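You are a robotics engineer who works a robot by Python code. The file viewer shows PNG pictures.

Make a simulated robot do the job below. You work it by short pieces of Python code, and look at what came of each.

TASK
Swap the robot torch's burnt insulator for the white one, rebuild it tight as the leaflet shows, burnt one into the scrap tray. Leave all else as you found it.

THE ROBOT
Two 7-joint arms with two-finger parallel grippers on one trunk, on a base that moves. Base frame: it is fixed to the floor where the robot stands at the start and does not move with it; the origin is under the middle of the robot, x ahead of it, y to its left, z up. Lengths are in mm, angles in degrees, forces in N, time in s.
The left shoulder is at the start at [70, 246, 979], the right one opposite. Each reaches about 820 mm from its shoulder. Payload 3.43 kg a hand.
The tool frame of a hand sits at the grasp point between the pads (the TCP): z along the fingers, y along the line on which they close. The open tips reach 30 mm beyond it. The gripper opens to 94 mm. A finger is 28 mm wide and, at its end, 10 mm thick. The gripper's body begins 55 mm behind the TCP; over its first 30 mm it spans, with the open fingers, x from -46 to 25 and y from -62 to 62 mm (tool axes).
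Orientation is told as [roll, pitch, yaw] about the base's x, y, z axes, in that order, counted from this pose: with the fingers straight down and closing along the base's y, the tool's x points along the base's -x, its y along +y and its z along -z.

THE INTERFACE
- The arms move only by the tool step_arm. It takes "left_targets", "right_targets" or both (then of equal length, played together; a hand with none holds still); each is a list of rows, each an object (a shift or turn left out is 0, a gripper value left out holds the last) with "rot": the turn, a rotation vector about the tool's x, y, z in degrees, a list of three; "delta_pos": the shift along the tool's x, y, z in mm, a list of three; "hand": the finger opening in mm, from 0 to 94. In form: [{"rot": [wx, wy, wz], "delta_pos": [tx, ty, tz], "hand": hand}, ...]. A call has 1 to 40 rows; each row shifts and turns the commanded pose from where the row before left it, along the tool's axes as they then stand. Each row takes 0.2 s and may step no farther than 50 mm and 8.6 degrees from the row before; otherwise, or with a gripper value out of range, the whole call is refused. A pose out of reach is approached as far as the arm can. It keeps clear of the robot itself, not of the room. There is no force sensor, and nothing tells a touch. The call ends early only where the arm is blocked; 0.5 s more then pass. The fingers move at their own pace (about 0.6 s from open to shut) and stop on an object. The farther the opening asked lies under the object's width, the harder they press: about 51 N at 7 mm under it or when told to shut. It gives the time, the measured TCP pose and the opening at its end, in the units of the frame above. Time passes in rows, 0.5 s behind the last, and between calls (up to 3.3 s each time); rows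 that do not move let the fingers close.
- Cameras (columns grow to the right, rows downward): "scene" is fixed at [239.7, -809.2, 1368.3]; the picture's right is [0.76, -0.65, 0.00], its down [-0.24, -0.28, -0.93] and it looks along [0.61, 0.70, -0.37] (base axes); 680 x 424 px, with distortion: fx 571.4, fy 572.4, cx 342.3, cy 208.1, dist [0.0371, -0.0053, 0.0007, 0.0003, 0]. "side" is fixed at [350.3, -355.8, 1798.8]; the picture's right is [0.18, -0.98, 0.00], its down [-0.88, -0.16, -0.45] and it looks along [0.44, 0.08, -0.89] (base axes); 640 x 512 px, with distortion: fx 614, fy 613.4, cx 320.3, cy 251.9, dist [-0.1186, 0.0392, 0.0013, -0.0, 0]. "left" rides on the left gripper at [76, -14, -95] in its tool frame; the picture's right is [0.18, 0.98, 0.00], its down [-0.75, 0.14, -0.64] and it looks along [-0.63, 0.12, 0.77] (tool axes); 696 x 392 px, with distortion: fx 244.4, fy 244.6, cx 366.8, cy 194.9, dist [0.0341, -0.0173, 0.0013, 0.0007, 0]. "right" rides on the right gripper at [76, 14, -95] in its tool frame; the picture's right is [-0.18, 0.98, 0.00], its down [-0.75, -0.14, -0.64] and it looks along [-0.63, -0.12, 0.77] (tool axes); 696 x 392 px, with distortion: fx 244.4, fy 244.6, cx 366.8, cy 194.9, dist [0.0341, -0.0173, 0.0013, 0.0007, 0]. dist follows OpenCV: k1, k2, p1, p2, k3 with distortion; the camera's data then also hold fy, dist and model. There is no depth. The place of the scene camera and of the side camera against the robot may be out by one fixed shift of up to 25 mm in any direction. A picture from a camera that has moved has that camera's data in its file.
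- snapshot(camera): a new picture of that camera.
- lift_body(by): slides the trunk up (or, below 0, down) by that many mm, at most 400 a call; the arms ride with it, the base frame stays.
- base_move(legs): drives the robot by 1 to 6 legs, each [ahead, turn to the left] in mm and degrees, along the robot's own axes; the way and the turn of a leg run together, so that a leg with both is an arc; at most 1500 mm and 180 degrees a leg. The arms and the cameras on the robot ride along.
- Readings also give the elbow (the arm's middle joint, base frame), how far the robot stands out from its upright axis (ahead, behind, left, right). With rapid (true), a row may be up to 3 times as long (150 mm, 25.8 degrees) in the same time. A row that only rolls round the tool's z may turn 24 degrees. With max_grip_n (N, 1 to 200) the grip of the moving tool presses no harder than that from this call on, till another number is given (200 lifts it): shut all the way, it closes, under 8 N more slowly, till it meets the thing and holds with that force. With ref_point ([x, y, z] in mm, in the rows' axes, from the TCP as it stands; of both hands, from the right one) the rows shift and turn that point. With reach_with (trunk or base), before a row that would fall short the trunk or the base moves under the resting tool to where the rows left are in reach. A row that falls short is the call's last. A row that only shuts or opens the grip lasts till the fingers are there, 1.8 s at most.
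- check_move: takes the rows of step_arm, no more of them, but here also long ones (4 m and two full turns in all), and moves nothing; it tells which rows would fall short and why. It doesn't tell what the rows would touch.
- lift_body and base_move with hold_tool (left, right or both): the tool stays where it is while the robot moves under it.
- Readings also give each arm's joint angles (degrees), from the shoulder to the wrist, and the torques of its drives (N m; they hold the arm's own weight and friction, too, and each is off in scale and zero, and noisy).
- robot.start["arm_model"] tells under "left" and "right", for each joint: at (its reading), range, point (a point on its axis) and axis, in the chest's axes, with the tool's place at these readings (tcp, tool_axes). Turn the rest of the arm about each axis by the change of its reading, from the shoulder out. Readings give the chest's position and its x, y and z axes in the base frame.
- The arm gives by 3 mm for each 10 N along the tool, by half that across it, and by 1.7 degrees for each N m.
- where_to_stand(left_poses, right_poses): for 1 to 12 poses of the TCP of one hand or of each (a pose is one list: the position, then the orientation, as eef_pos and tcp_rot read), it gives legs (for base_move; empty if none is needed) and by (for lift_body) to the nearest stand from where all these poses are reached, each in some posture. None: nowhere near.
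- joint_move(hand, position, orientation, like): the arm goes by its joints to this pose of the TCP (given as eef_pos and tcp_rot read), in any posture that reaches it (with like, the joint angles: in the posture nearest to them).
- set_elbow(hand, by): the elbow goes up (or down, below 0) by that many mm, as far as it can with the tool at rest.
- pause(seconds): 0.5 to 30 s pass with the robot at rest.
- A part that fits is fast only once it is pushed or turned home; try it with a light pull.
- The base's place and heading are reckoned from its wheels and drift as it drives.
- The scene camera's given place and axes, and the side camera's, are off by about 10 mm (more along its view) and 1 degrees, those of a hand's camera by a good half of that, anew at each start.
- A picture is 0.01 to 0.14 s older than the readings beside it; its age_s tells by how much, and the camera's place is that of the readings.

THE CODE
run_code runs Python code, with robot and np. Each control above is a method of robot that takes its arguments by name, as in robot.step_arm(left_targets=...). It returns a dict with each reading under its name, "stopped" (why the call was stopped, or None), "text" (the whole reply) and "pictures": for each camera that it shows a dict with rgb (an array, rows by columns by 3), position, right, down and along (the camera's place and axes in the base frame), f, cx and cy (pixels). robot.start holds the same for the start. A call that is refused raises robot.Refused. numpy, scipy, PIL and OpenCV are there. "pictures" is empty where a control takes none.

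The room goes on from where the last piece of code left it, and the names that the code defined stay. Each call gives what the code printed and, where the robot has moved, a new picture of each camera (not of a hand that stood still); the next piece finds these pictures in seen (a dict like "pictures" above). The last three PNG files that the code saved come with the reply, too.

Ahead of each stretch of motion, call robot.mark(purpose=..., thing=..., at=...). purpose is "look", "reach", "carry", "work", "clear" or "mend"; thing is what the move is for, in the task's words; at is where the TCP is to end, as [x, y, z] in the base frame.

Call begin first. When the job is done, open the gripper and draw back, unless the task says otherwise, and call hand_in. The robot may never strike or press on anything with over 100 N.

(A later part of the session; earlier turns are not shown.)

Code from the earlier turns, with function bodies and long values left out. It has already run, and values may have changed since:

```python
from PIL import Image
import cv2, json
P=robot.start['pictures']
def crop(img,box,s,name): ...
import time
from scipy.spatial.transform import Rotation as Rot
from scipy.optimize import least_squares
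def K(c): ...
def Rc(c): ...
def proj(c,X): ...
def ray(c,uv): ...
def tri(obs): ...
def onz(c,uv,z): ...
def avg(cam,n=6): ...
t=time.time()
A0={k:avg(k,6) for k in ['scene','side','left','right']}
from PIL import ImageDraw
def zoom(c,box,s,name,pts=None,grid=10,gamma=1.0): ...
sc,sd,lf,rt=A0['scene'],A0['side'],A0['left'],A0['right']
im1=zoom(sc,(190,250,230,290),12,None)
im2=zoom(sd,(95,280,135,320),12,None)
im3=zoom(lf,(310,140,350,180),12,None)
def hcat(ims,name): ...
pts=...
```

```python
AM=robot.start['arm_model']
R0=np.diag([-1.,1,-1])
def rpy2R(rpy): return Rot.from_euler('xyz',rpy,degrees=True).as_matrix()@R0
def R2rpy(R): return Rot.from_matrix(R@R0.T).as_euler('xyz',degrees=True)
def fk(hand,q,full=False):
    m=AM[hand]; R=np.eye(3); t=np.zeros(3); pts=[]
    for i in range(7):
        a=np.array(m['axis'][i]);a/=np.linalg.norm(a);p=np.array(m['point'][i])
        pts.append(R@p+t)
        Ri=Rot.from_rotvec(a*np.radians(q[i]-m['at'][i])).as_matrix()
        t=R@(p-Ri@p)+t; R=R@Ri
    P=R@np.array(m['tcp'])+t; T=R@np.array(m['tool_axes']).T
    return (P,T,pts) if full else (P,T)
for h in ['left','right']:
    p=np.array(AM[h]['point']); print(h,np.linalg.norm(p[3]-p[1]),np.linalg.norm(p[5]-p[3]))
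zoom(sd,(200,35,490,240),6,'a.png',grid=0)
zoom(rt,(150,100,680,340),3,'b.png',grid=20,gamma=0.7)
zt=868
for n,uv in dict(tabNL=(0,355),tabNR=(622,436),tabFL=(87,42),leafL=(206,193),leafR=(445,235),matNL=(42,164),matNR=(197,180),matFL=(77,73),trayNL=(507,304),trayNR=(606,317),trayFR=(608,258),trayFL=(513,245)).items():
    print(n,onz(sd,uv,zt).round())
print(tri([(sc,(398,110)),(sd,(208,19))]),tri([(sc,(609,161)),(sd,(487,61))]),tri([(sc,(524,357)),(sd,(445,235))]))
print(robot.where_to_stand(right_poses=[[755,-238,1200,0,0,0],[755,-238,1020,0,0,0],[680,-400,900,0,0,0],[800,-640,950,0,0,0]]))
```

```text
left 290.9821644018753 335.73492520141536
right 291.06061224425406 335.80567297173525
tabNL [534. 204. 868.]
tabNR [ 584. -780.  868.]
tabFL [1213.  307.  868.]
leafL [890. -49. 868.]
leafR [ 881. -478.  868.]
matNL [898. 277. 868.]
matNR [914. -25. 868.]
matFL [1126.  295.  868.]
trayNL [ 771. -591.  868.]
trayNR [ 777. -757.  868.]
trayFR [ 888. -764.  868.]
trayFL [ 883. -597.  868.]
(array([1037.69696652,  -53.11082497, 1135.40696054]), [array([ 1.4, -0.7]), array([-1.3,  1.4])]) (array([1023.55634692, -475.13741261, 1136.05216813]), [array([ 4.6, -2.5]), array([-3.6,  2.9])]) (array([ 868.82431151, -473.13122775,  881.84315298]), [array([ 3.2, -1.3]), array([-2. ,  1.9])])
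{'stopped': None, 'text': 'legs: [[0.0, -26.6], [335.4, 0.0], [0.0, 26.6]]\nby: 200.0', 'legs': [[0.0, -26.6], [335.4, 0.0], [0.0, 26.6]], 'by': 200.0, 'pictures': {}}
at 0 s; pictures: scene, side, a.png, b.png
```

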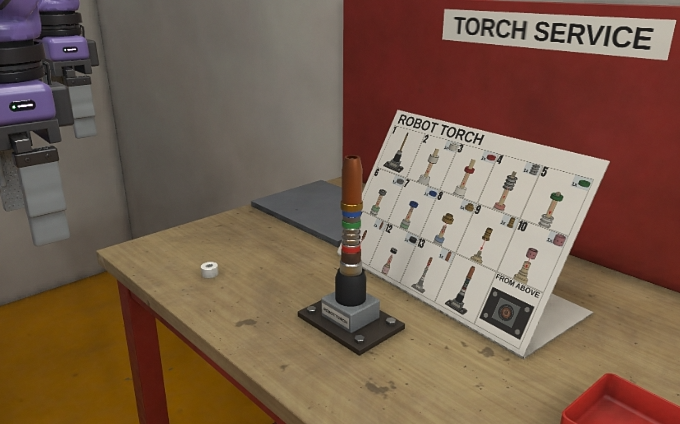

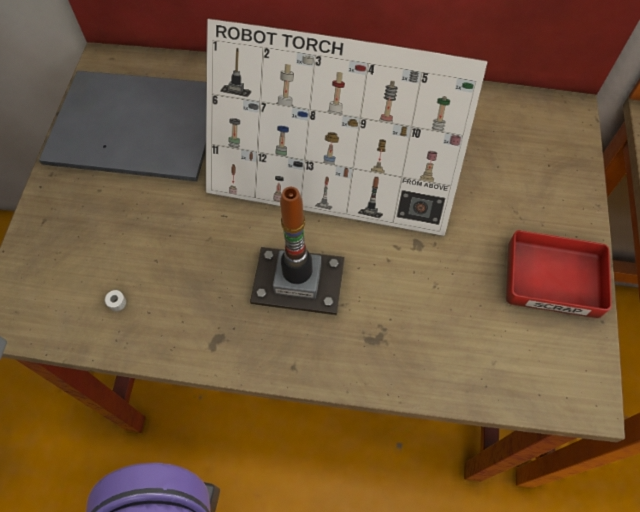

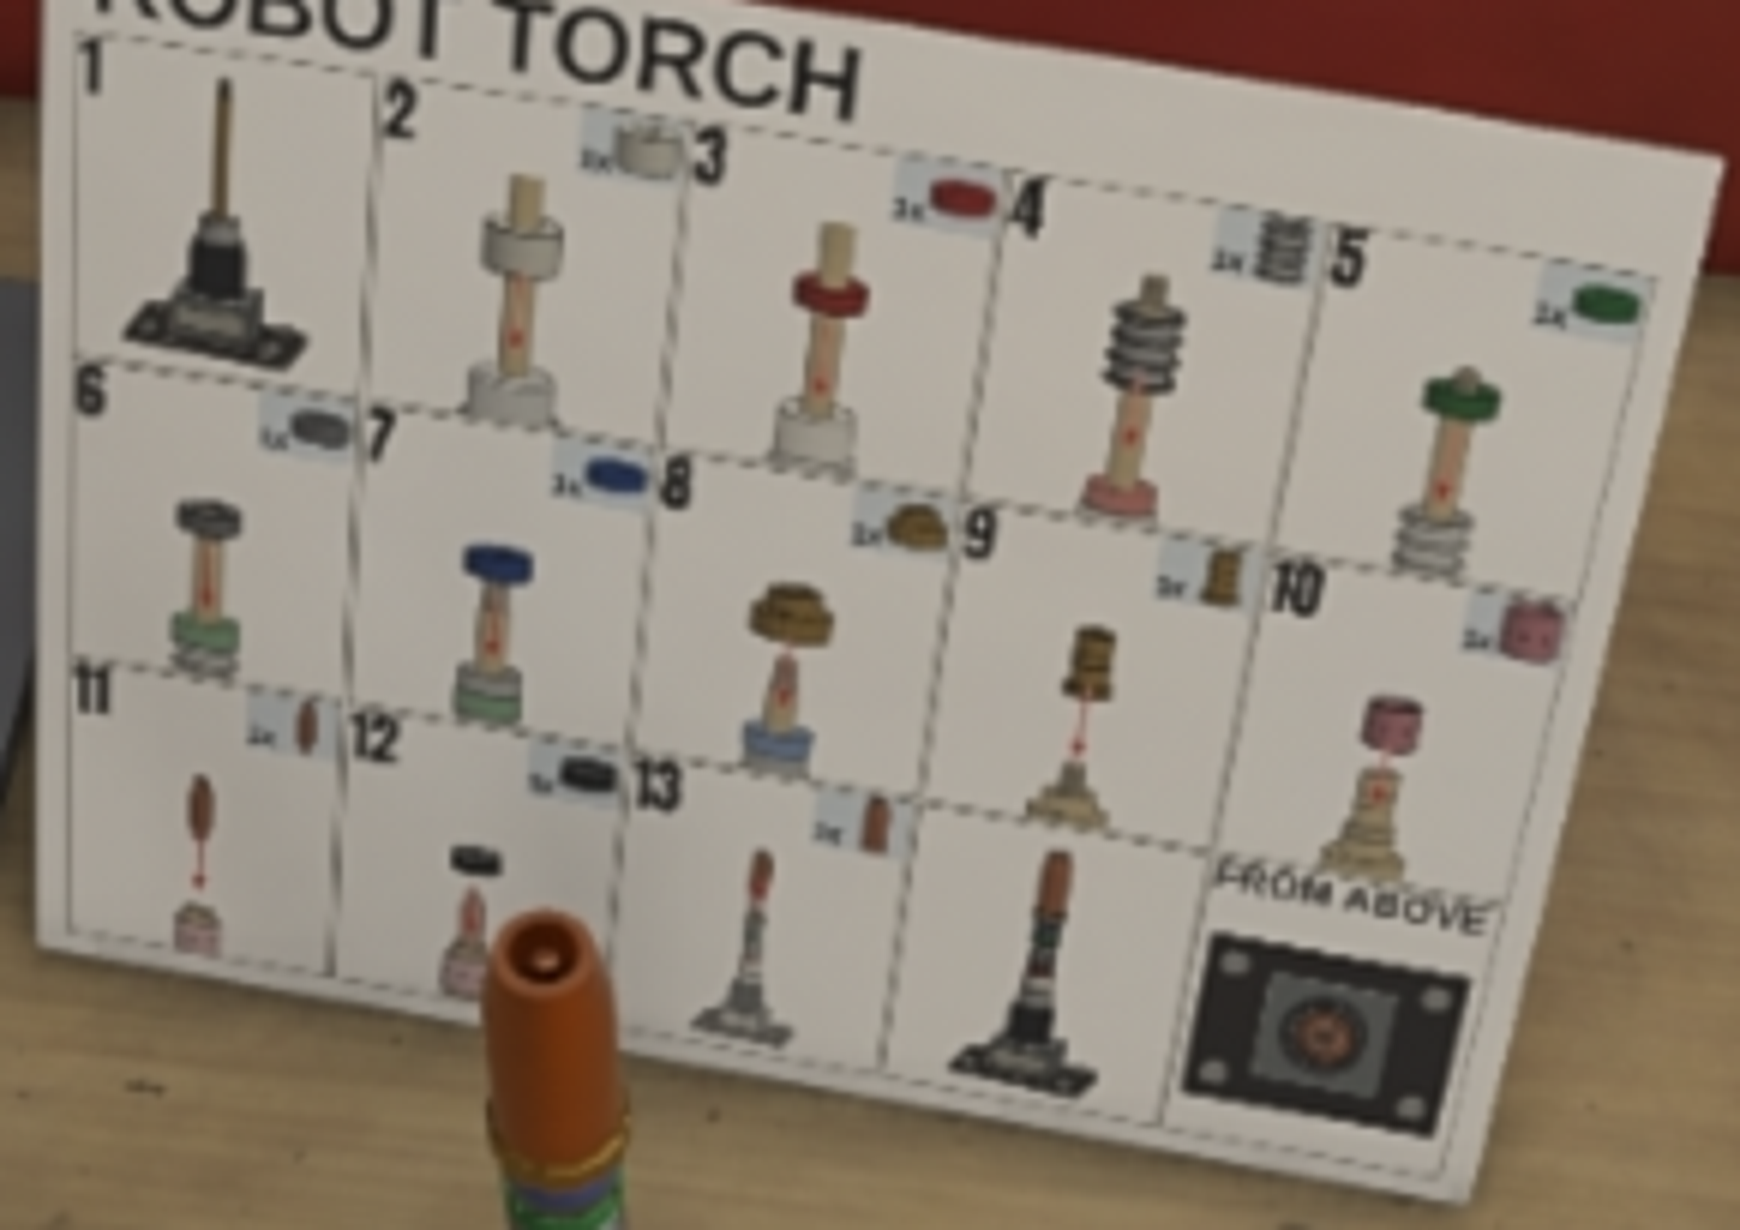

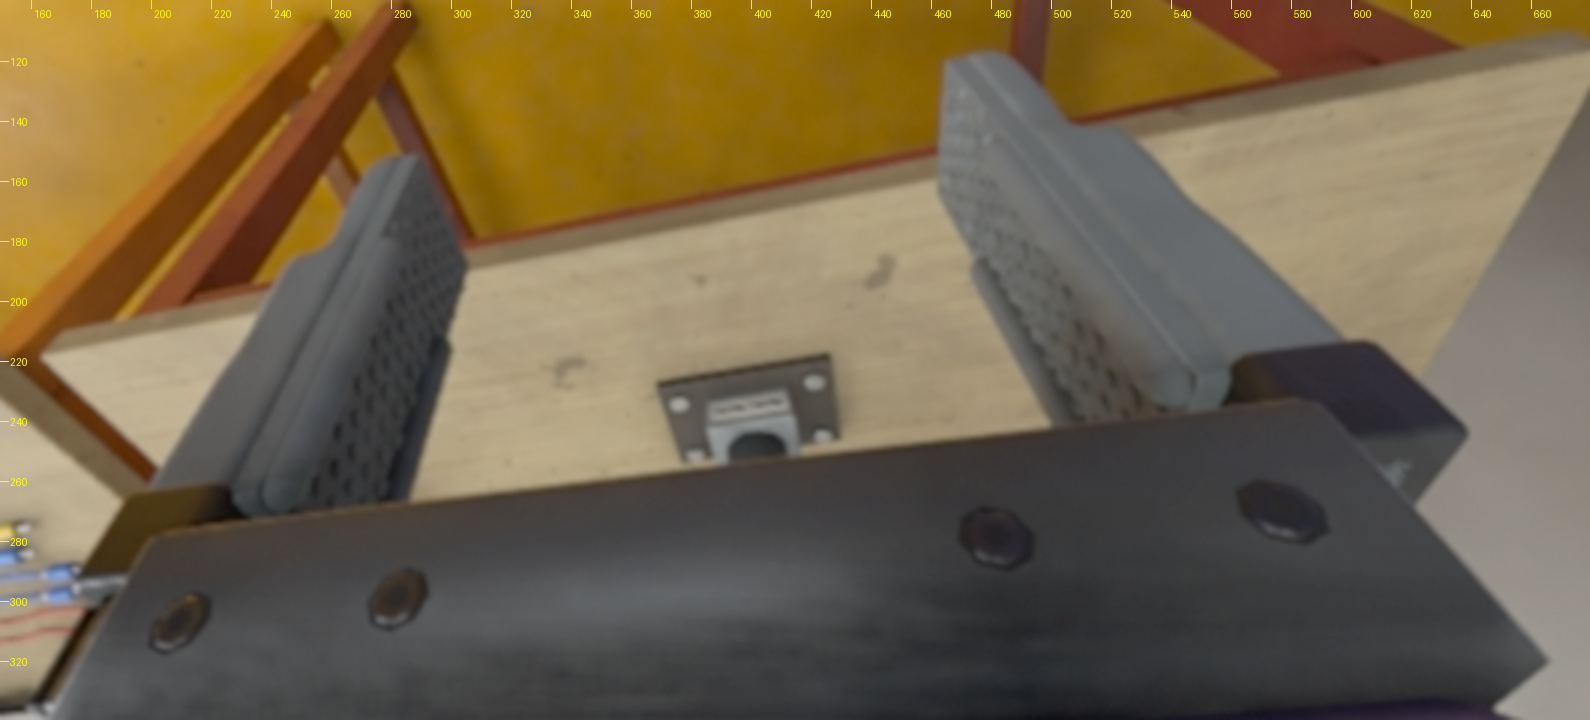

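```python
print('legs',onz(sd,(137,428),0).round(),onz(sd,(475,478),0).round(),onz(lf,(399,46),0).round(),onz(rt,(482,50),0).round(),onz(rt,(283,101),0).round())
def Rtool(theta=0,az=0,flip=False):
    # fingers tilted by theta from straight down towards azimuth az; flip: camera on the far/top side
    R=R0.copy()
    if flip: R=R@Rot.from_euler('z',180,degrees=True).as_matrix()
    return Rot.from_euler('z',az,degrees=True).as_matrix()@Rot.from_euler('y',-theta,degrees=True).as_matrix()@R
def iks(hand,P,T,chest,n=25,seed=0):
    rg=np.array(AM[hand]['range']); rs=np.random.RandomState(seed); out=[]
    def f(q):
        p,t=fk(hand,q); return np.r_[(p+chest-P)/100,Rot.from_matrix(t@T.T).as_rotvec()]
    for i in range(n):
        q0=rg[:,0]+(rg[:,1]-rg[:,0])*rs.uniform(.1,.9,7)
        r=least_squares(f,q0,bounds=(rg[:,0],rg[:,1]),max_nfev=60,x_scale=50)
        if np.abs(r.fun).max()<1e-3: out.append(r.x)
    return out
def track(hand,q0,poses,chest):
    rg=np.array(AM[hand]['range']); q=np.array(q0,float); res=[]
    for P,T in poses:
        for it in range(200):
            p,t=fk(hand,q); e=np.r_[(P-p-chest)/200,Rot.from_matrix(T@t.T).as_rotvec()]
            if np.abs(e).max()<1e-3: break
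            J=np.zeros((6,7))
            for j in range(7):
                d=np.zeros(7);d[j]=.05;p2,t2=fk(hand,q+d);J[:,j]=np.r_[(p2-p)/200,Rot.from_matrix(t2@t.T).as_rotvec()]/np.radians(.05)
            e=e*min(1,.1/np.linalg.norm(e))
            Jp=J.T@np.linalg.inv(J@J.T+1e-4*np.eye(6))
            x=(q-rg.mean(1))/((rg[:,1]-rg[:,0])/2)
            dq=Jp@e+(np.eye(7)-Jp@J)@(-0.05*x**5)
            q=np.clip(q+np.degrees(dq),rg[:,0],rg[:,1])
        res.append((q.copy(),np.abs(e).max(),np.linalg.svd(J)[1][-1],fk(hand,q,True)[2][3]+chest))
    return res
np.set_printoptions(suppress=True,precision=2,linewidth=160)
qR=robot.start['right_joint angles']
for bx,dz in [(220,200),(250,200),(250,260)]:
    ch=np.array([bx,0,979+dz])
    poses=[(np.array(p,float),T) for p,T in [((755,-238,1210),Rtool()),((755,-238,1030),Rtool()),((640,-450,900),Rtool()),((640,-120,900),Rtool()),((780,-420,900),Rtool())]]
    print(bx,dz)
    for r in track('right',qR,poses,ch): print('  ',r[0].round(),round(r[1],3),round(r[2],2),r[3].round())
```

```text
legs [578. 229.   0.] [ 615. -751.    0.] [572. 244.   0.] [573. 238.   0.] [ 620. -731.    0.]
220 200
   [ 124.   42.   77.   81.  -19. -131.   87.] 0.0 0.4 [ 488. -418. 1306.]
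   [ 106.   50.   76.   95.  -46. -106.   77.] 0.0 0.47 [ 493. -448. 1229.]
   [ 96.  89.  69. 108. -68. -91.  47.] 0.0 0.5 [ 326. -535. 1172.]
   [ 95.  42.  70. 116. -69. -87.  99.] 0.001 0.5 [ 524. -419. 1189.]
   [ 92.  60.  73.  77. -59. -89.  42.] 0.001 0.42 [ 461. -482. 1175.]
250 200
   [ 127.   46.   76.   89.  -17. -131.   90.] 0.001 0.43 [ 500. -436. 1306.]
   [ 107.   54.   76.  103.  -47. -106.   81.] 0.0 0.49 [ 507. -464. 1230.]
   [ 98.  95.  68. 114. -69. -92.  48.] 0.0 0.5 [ 325. -537. 1168.]
   [ 96.  44.  69. 122. -71. -87. 104.] 0.001 0.51 [ 548. -427. 1190.]
   [ 94.  66.  71.  85. -61. -88.  45.] 0.001 0.45 [ 466. -498. 1179.]
250 260
   [ 121.   50.   76.   96.  -27. -122.   87.] 0.0 0.46 [ 502. -450. 1340.]
   [101.  54.  73. 103. -56. -97.  78.] 0.0 0.49 [ 511. -464. 1269.]
   [ 90.  90.  65. 110. -77. -79.  44.] 0.0 0.47 [ 346. -536. 1227.]
   [ 88.  42.  66. 118. -81. -81. 102.] 0.001 0.48 [ 554. -418. 1218.]
   [ 87.  62.  70.  81. -65. -79.  41.] 0.001 0.42 [ 478. -490. 1220.]
at 0 s; pictures: none, as the robot has not moved
```

```python
robot.mark(purpose='reach',thing='torch nozzle',at=[755,-238,1120])
r=robot.lift_body(by=200,hold_tool='right'); print(r['text'])
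r=robot.base_move(legs=[[220,0]]); print(r['text'])
last=r
```

```text
time_s: 3.6
left_eef_pos: [482.6, 78.7, 1379.5]
left_tcp_rot: [-0.1, 0.1, 0.0]
left_grip_width: 93.9
left_joint angles: [156.3, -1.6, 34.6, 50.2, 41.0, -139.6, 82.3]
left_joint torques: [6.86, 3.57, 1.54, -7.52, -0.04, -0.05, -0.13]
left_elbow: [209.6, 220.0, 1432.9]
right_eef_pos: [344.2, -248.6, 1175.0]
right_tcp_rot: [0.0, 0.0, 0.0]
right_grip_width: 93.8
right_joint angles: [142.5, 70.0, 70.6, 127.6, -10.8, -129.8, 105.3]
right_joint torques: [6.97, -4.54, 6.37, -3.17, -0.05, -0.05, -0.04]
right_elbow: [152.7, -507.4, 1271.0]
trunk travel left (down, up): [-759.0, 81.0]
robot x, y, heading: [3.8, 0.2, 0.1]
stands out: [532.0, 272.0, 310.0, 579.0]
chest position: [-0.1, 0.3, 1180.0]
chest axes: [[1.0, 0.0, -0.0001], [0.0, 1.0, 0.0002], [0.0001, -0.0002, 1.0]]
time_s: 5.7
left_eef_pos: [707.2, 78.2, 1378.6]
left_tcp_rot: [-0.1, 0.2, 0.0]
left_grip_width: 93.9
left_joint angles: [156.4, -1.5, 34.6, 50.3, 41.0, -139.6, 82.3]
left_joint torques: [6.37, 2.95, 1.47, -8.27, 0.08, -0.36, -0.03]
left_elbow: [430.2, 221.2, 1433.5]
right_eef_pos: [570.4, -248.6, 1175.1]
right_tcp_rot: [0.1, 0.1, 0.1]
right_grip_width: 93.8
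right_joint angles: [142.5, 69.9, 70.6, 127.5, -10.7, -129.9, 105.3]
right_joint torques: [7.23, -5.47, 6.17, -3.52, 0.13, -0.17, 0.0]
right_elbow: [377.4, -510.8, 1273.9]
trunk travel left (down, up): [-759.0, 81.0]
robot x, y, heading: [222.7, -1.2, -0.2]
stands out: [534.0, 272.0, 310.0, 579.0]
chest position: [225.7, -2.5, 1180.1]
chest axes: [[1.0, 0.0006, -0.002], [-0.0006, 1.0, 0.0002], [0.002, -0.0002, 1.0]]
at 6 s; pictures: scene, right, left, side
```

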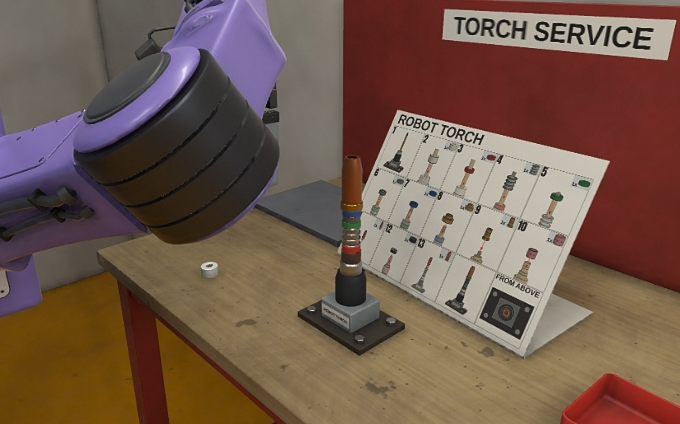

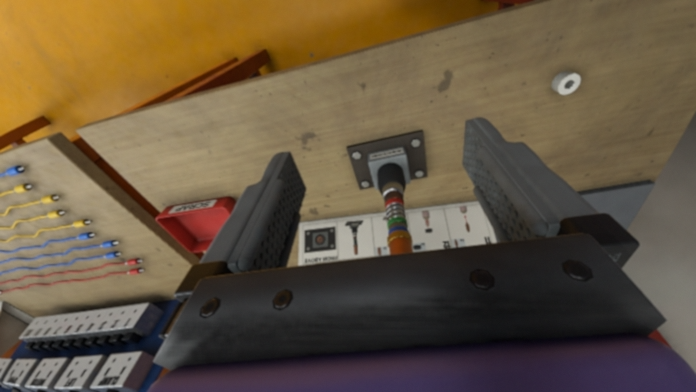

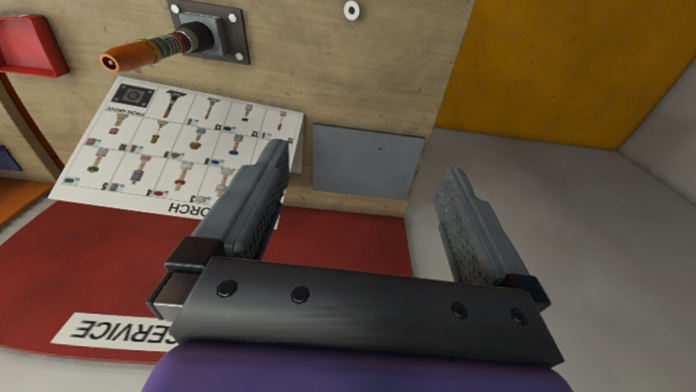

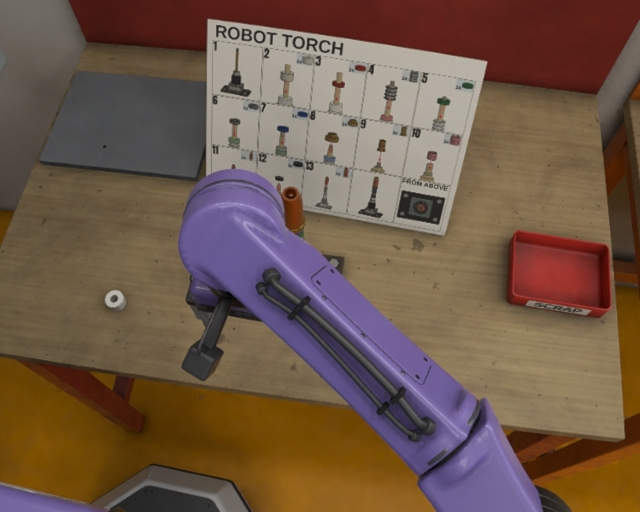

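```python
from scipy.spatial.transform import Slerp
A1={k:avg(k,4) for k in ['right','left']}
zoom(A1['right'],(330,110,450,260),8,'a.png')
zoom(A1['left'],(90,0,370,100),6,'b.png')
print({k:v for k,v in A1['right'].items() if k!='rgb'})
s=robot.snapshot(camera='right'); print(s['text'])
print(robot.check_move(right_targets=[{'delta_pos':[-185,10,-10]}])['text'])
```

```text
{'position': array([ 493. , -236.2, 1269.6]), 'right': array([ 0.18,  0.98, -0.  ]), 'down': array([ 0.76, -0.14,  0.64]), 'along': array([ 0.63, -0.12, -0.77]), 'f': 244.4, 'cx': 366.8, 'cy': 194.9, 'fy': 244.6, 'dist': array([ 0.03, -0.02,  0.  ,  0.  ,  0.  ]), 'model': 'radial', 'age_s': 0.109}
taken
every row is in reach
at 6 s; pictures: scene, side, a.png, b.png
```

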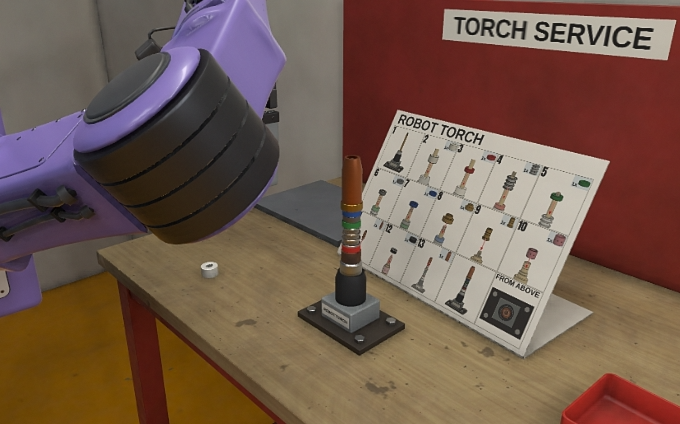

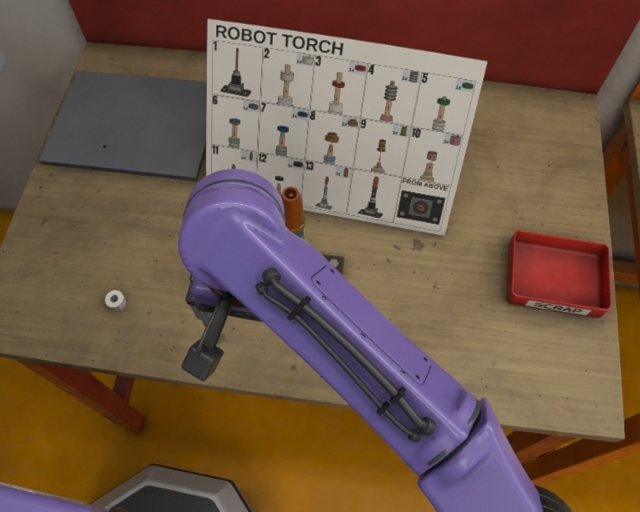

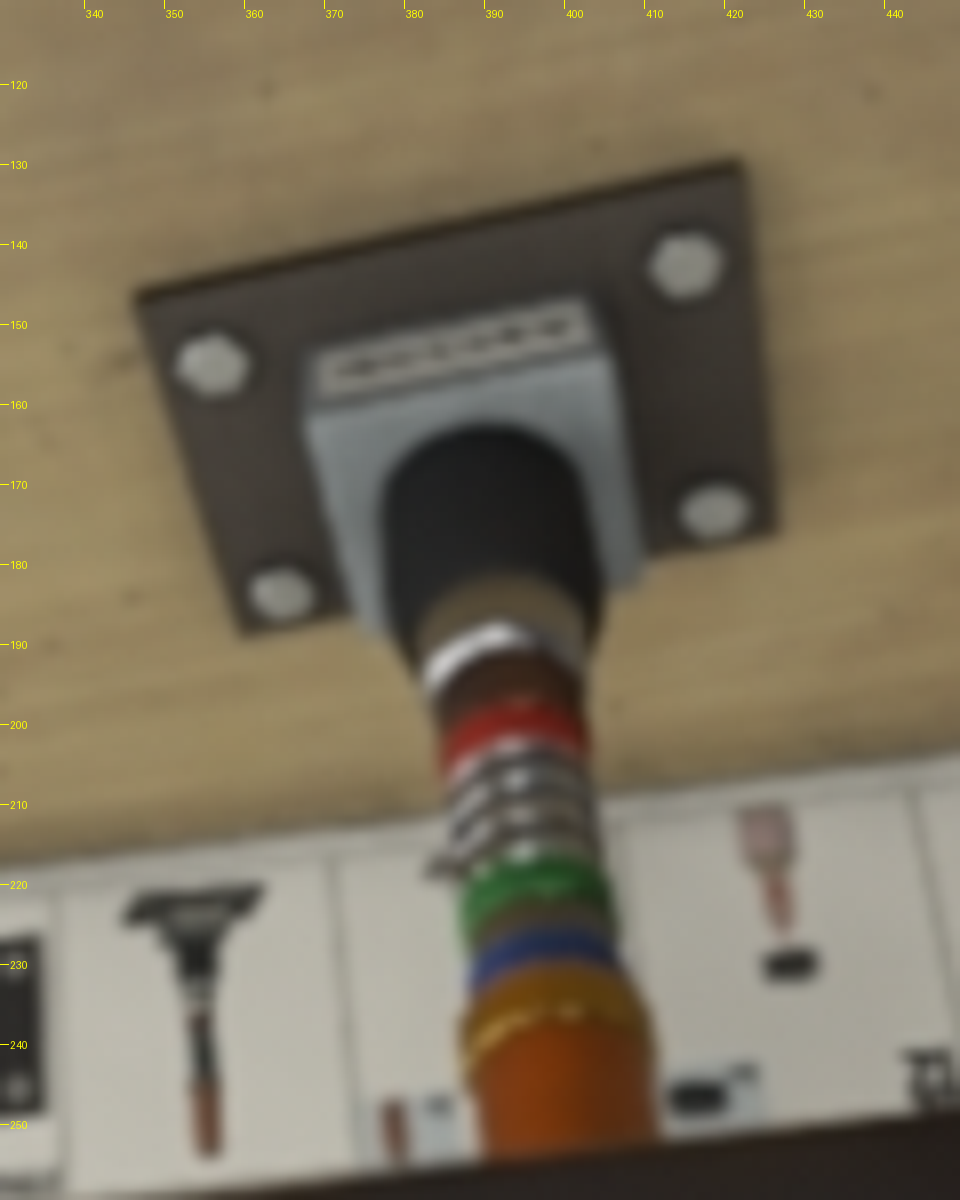

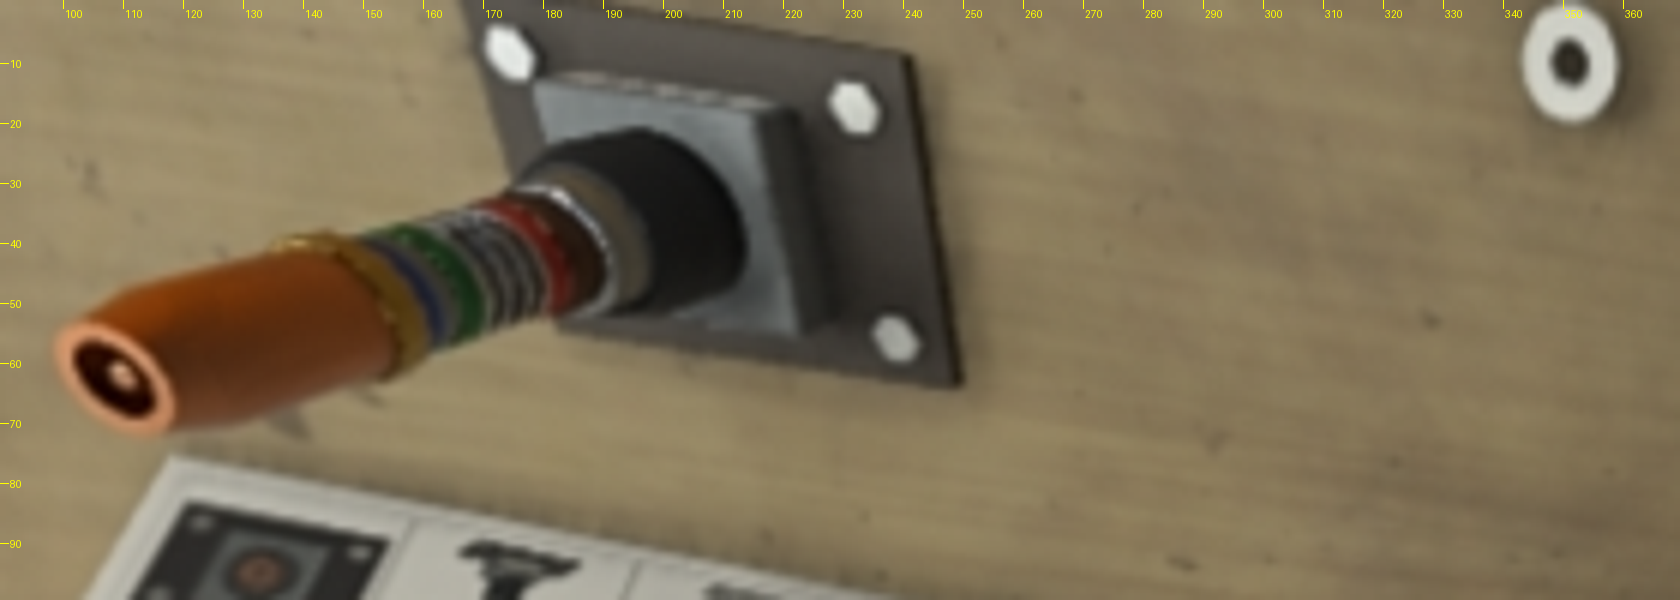

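```python
l1,r1=A1['left'],A1['right']
print(tri([(l1,(174.5,8.3)),(r1,(356,155))]),tri([(l1,(231.8,17.3)),(r1,(415.2,142.5))]),tri([(l1,(238.8,55.8)),(r1,(418.8,173.2))]))
print(tri([(l1,(108.6,62.5)),(lf,(65.5,301))]))
CMD={h:[np.array(last[h+'_eef_pos'],float),rpy2R(last[h+'_tcp_rot'])] for h in ['left','right']}
GRIP={'left':94,'right':94}
LOG=[]
def rows_from(hand,poses,grips=None):
    P,R=CMD[hand]; rows=[]
    for i,(p,T) in enumerate(poses):
        row={'delta_pos':[float(v) for v in R.T@(p-P)],'rot':[float(v) for v in Rot.from_matrix(R.T@T).as_rotvec(degrees=True)]}
        if grips is not None and grips[i] is not None: row['hand']=float(grips[i])
        rows.append(row); P,R=np.array(p,float),T
    return rows
def path(hand,wps,T=None,v=40,w=7,rad=25,slow_end=None,slow_start=None,rot_span=(0,1)):
    """rounded polyline from the commanded pose; returns row poses. v mm per row; slow_*=(dist,v)"""
    P0,Ra=CMD[hand]; T=Ra if T is None else T
    pts=[P0]+[np.array(p,float) for p in wps]
    rads=rad if hasattr(rad,'__len__') else [rad]*len(pts)
    dense=[pts[0]]
    for i in range(1,len(pts)-1):
        a,b,c=pts[i-1],pts[i],pts[i+1]; la,lc=np.linalg.norm(a-b),np.linalg.norm(c-b)
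        r_=min(rads[i-1],la*(1 if i==1 else .5),lc*(1 if i==len(pts)-2 else .5))
        s=b+(a-b)/la*r_; e=b+(c-b)/lc*r_
        for t in np.linspace(0,1,15): dense.append((1-t)**2*s+2*t*(1-t)*b+t*t*e)
    dense.append(pts[-1]); dense=np.array(dense)
    S=np.r_[0,np.cumsum(np.linalg.norm(np.diff(dense,axis=0),axis=1))]; L=max(S[-1],1e-6)
    ang=np.degrees(np.linalg.norm(Rot.from_matrix(Ra.T@T).as_rotvec())); rv=Rot.from_matrix(Ra.T@T).as_rotvec()
    s=np.linspace(0,L,1001); acc=14.
    vv=np.full_like(s,float(v))
    if ang>1e-3:
        m=(s>=rot_span[0]*L-1e-9)&(s<=rot_span[1]*L+1e-9); vv[m]=np.minimum(vv[m],w*(rot_span[1]-rot_span[0])*L/ang)
    if slow_end: vv[s>=L-slow_end[0]]=np.minimum(vv[s>=L-slow_end[0]],slow_end[1])
    if slow_start: vv[s<=slow_start[0]]=np.minimum(vv[s<=slow_start[0]],slow_start[1])
    vv[0]=min(vv[0],5);vv[-1]=min(vv[-1],4); ds=L/1000
    for i in range(1,1001): vv[i]=min(vv[i],np.sqrt(vv[i-1]**2+2*acc*ds))
    for i in range(999,-1,-1): vv[i]=min(vv[i],np.sqrt(vv[i+1]**2+2*acc*ds))
    tt=np.r_[0,np.cumsum(ds/((vv[1:]+vv[:-1])/2))]; n=max(1,int(np.ceil(tt[-1]-1e-6)))
    out=[]
    for t in np.linspace(0,tt[-1],n+1)[1:]:
        si=np.interp(t,tt,s); p=np.array([np.interp(si,S,dense[:,k]) for k in range(3)]) if S[-1]>1e-6 else pts[-1]
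        f=np.clip((si/L-rot_span[0])/(rot_span[1]-rot_span[0]),0,1)
        out.append((p,Ra@Rot.from_rotvec(rv*f).as_matrix()))
    return out
def run(hand,poses,grips=None,quiet=False,**kw):
    global last
    for i in range(0,len(poses),40):
        ps=poses[i:i+40]; gs=None if grips is None else grips[i:i+40]
        r=robot.step_arm(**{hand+'_targets':rows_from(hand,ps,gs)},**kw); last=r
        CMD[hand]=[np.array(ps[-1][0],float),ps[-1][1]]
        e=np.array(r[hand+'_eef_pos'])-CMD[hand][0]; er=Rot.from_matrix(rpy2R(r[hand+'_tcp_rot'])@CMD[hand][1].T).as_rotvec(degrees=True)
        LOG.append(dict(hand=hand,cmd=[CMD[hand][0].copy(),CMD[hand][1].copy()],r={k:v for k,v in r.items() if k!='pictures'}))
        if not quiet: print(f"t={r['time_s']} n={len(ps)} cmd",CMD[hand][0],'err',e,'rot',er,'w',r[hand+'_grip_width'],'q',np.round(r[hand+'_joint angles']),'chest z',r['chest position'][2],'tau',r[hand+'_joint torques'])
        if r['stopped']: print('STOPPED',r['stopped'],r['text']); raise RuntimeError('stopped')
    return r
def go(wps,T=None,grip=None,grip_at=0,hand='right',gkw={},**kw):
    ps=path(hand,wps,T,**kw); g=None
    if grip is not None: g=[None]*len(ps); g[min(len(ps)-1,int(grip_at*len(ps)))]=grip
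    return run(hand,ps,g,**gkw)
def grip(w,hand='right',**kw): return run(hand,[tuple(CMD[hand])],[w],**kw)
VIEWS={}
def look(name,cams=('right',),n=4):
    for c in cams:
        v=avg(c,n); v['cmd']=[x.copy() for x in CMD['right']]; v['meas']=[np.array(last['right_eef_pos']),rpy2R(last['right_tcp_rot'])]; v['w']=last['right_grip_width']; VIEWS[name,c]=v
    return VIEWS[name,cams[0]]
r1['cmd']=[x.copy() for x in CMD['right']]; r1['meas']=r1['cmd']; r1['w']=93.8; VIEWS['v1','right']=r1
TD=Rtool()
go([(752,-238,1182)],TD,grip=60)
v=look('v2',('right','scene'))
zoom(v,(270,20,510,260),5,'a.png'); zoom(VIEWS['v2','scene'],(270,0,430,260),5,'b.png')
```

```text
(array([ 728.38, -302.93,  861.07]), [array([ 1.1, -1. ]), array([-0.7,  1.4])]) (array([ 720.96, -191.04,  866.44]), [array([ 1.3, -1.7]), array([-1.1,  2.2])]) (array([ 789.79, -187.58,  866.39]), [array([ 1.1, -1.2]), array([-0.9,  1.6])])
(array([ 762.38, -245.92, 1124.56]), [array([0.8, 0.3]), array([-0.8,  0.1])])
t=7.7 n=7 cmd [ 752. -238. 1182.] err [-2.5 -0.4  0.8] rot [0.3 0.2 0.1] w 59.9 q [ 126.   45.   73.   87.  -22. -124.   84.] chest z 1179.0 tau [13.41, -2.4, 7.86, -2.47, -0.04, -0.06, -0.05]
at 8 s; pictures: scene, right, side, a.png, b.png
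```

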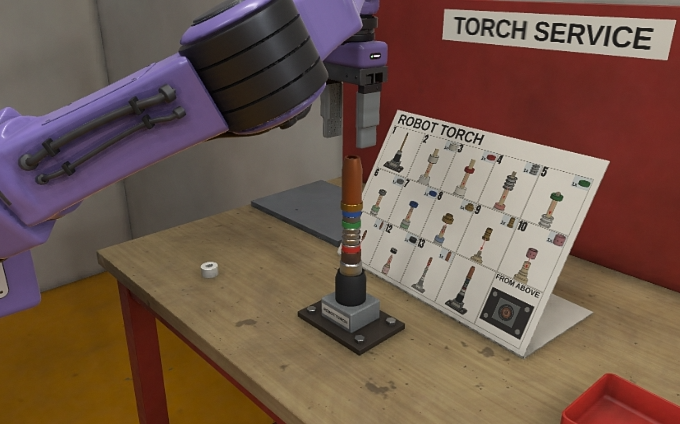

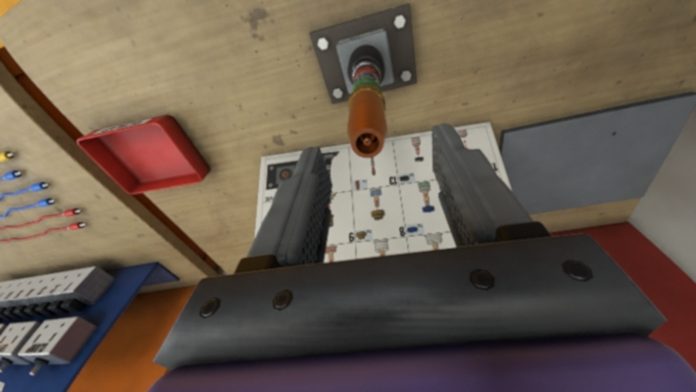

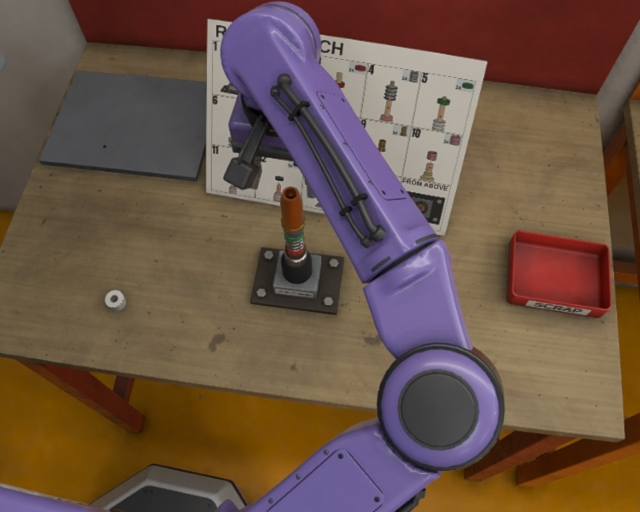

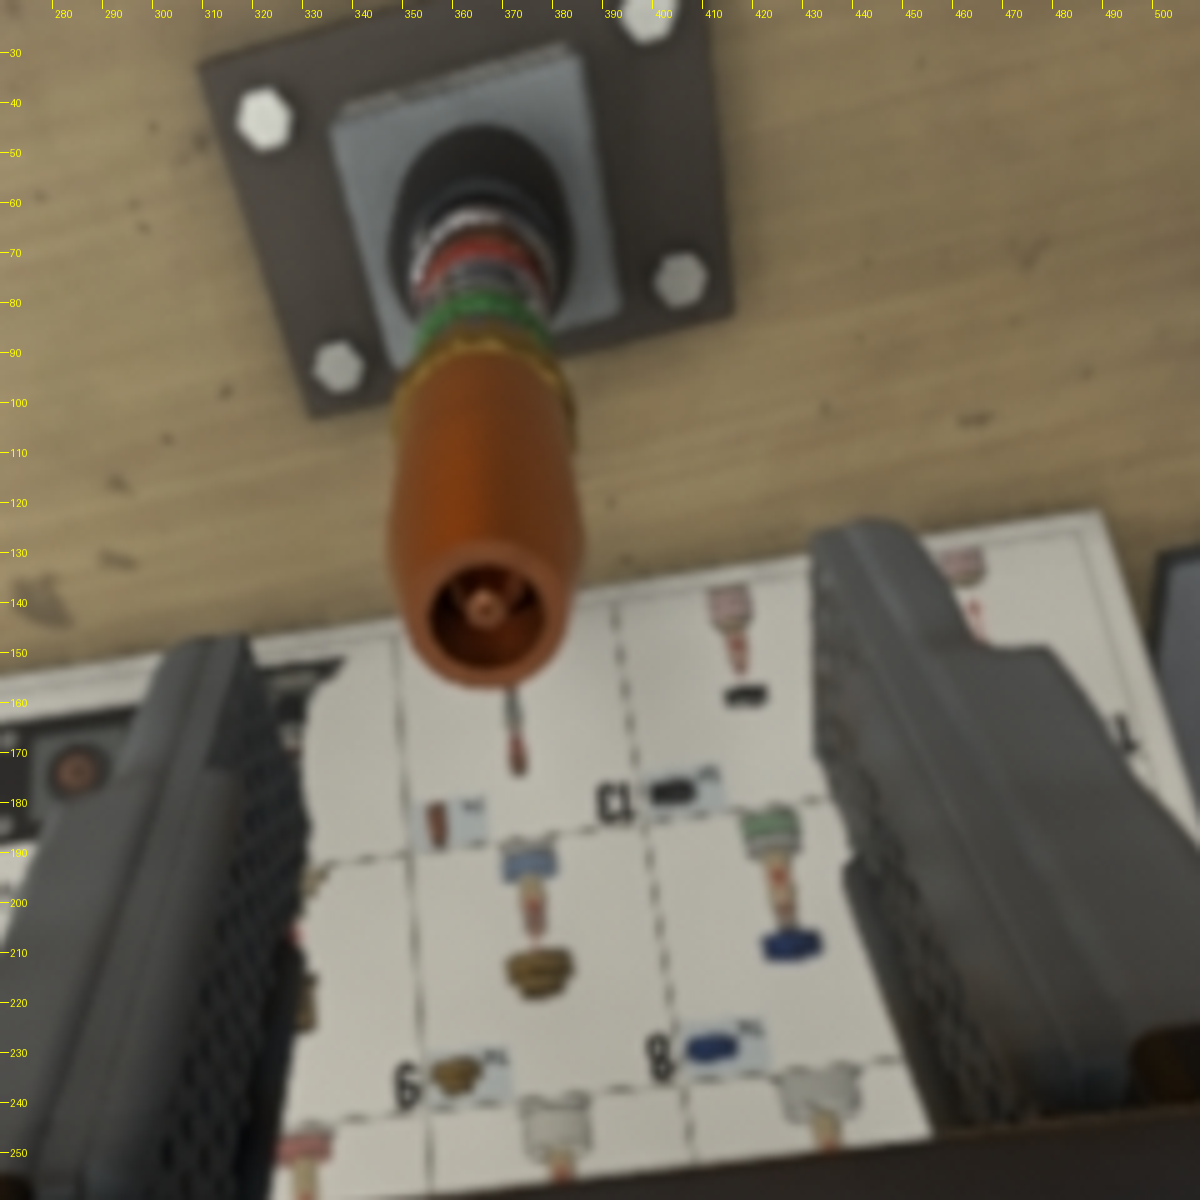

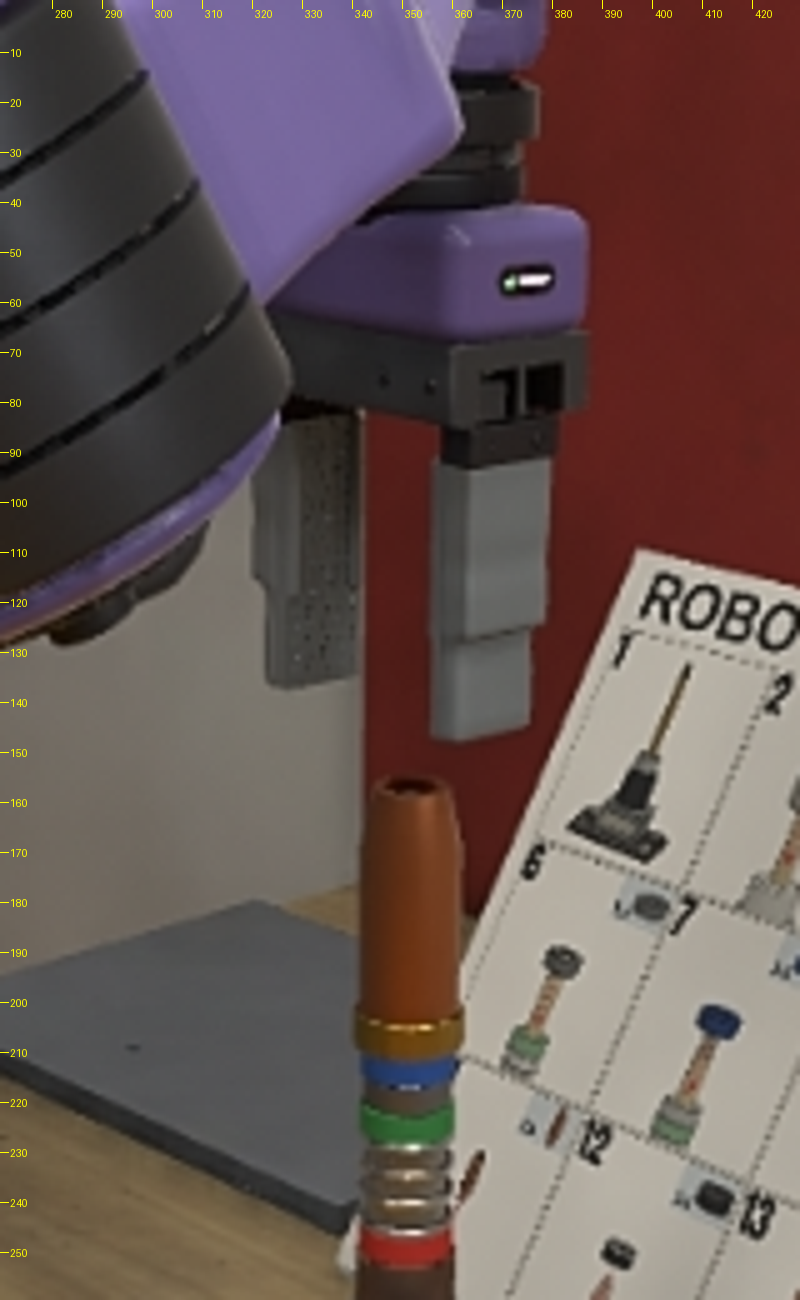

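```python
v=VIEWS['v2','right']; s2=VIEWS['v2','scene']
print(last['text']); print(v['position'],v['along'],v['right'])
Pm,Rm=v['meas']; print('cam in tool',Rm.T@(v['position']-Pm),(Rc(v)@Rm))
def tips(P,R,w): return np.array([P+R@np.array([sx*14,sy*w/2,30]) for sy in(-1,1) for sx in(1,-1)])
pp=proj(v,tips(Pm,Rm,59.9)); print(pp)
hcat([zoom(v,(290,135,350,215),10,None,pp,gamma=.6),zoom(v,(415,115,475,205),10,None,pp,gamma=.6)],'a.png')
pp=proj(r1,tips(*r1['meas'],93.8)); print(pp)
hcat([zoom(r1,(260,140,320,225),10,None,pp,gamma=.6),zoom(r1,(445,110,505,200),10,None,pp,gamma=.6)],'b.png')
pp=proj(s2,tips(Pm,Rm,59.9)); print(pp)
zoom(s2,(310,105,390,170),14,'c.png',pp,gamma=.8)
```

```text
time_s: 7.7
left_eef_pos: [705.4, 77.8, 1378.9]
left_tcp_rot: [-0.1, 0.1, 0.0]
left_grip_width: 93.9
left_joint angles: [156.4, -1.6, 34.6, 50.1, 41.1, -139.8, 82.4]
left_joint torques: [6.3, 2.83, 1.21, -7.82, 0.01, -0.26, -0.1]
left_elbow: [430.2, 221.2, 1433.5]
right_eef_pos: [749.5, -238.4, 1182.8]
right_tcp_rot: [0.3, 0.2, 0.1]
right_grip_width: 59.9
right_joint angles: [125.5, 44.6, 72.8, 86.6, -22.0, -124.5, 84.0]
right_joint torques: [13.41, -2.4, 7.86, -2.47, -0.04, -0.06, -0.05]
right_elbow: [483.5, -431.1, 1302.6]
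right joints allow a turn about the tool's z of: [160.0, -290.0]
trunk travel left (down, up): [-759.0, 81.0]
robot x, y, heading: [222.6, -1.2, -0.2]
stands out: [578.0, 272.0, 310.0, 504.0]
chest position: [224.3, -1.8, 1179.0]
chest axes: [[1.0, 0.0005, 0.0], [-0.0005, 1.0, 0.0], [0.0, 0.0, 1.0]]
[ 672.8 -224.7 1278.4] [ 0.63 -0.12 -0.77] [0.18 0.98 0.  ]
cam in tool [ 77.01  14.33 -95.26] [[-0.19  0.98  0.  ]
 [-0.75 -0.14 -0.64]
 [-0.63 -0.12  0.77]]
[[312.38 148.35]
 [326.49 186.08]
 [417.18 130.41]
 [419.64 172.11]]
[[286.78 154.68]
 [303.59 191.45]
 [452.25 126.45]
 [450.54 169.47]]
[[358.63 153.78]
 [373.83 150.02]
 [329.87 144.42]
 [344.88 141.05]]
at 8 s; pictures: a.png, b.png, c.png
```

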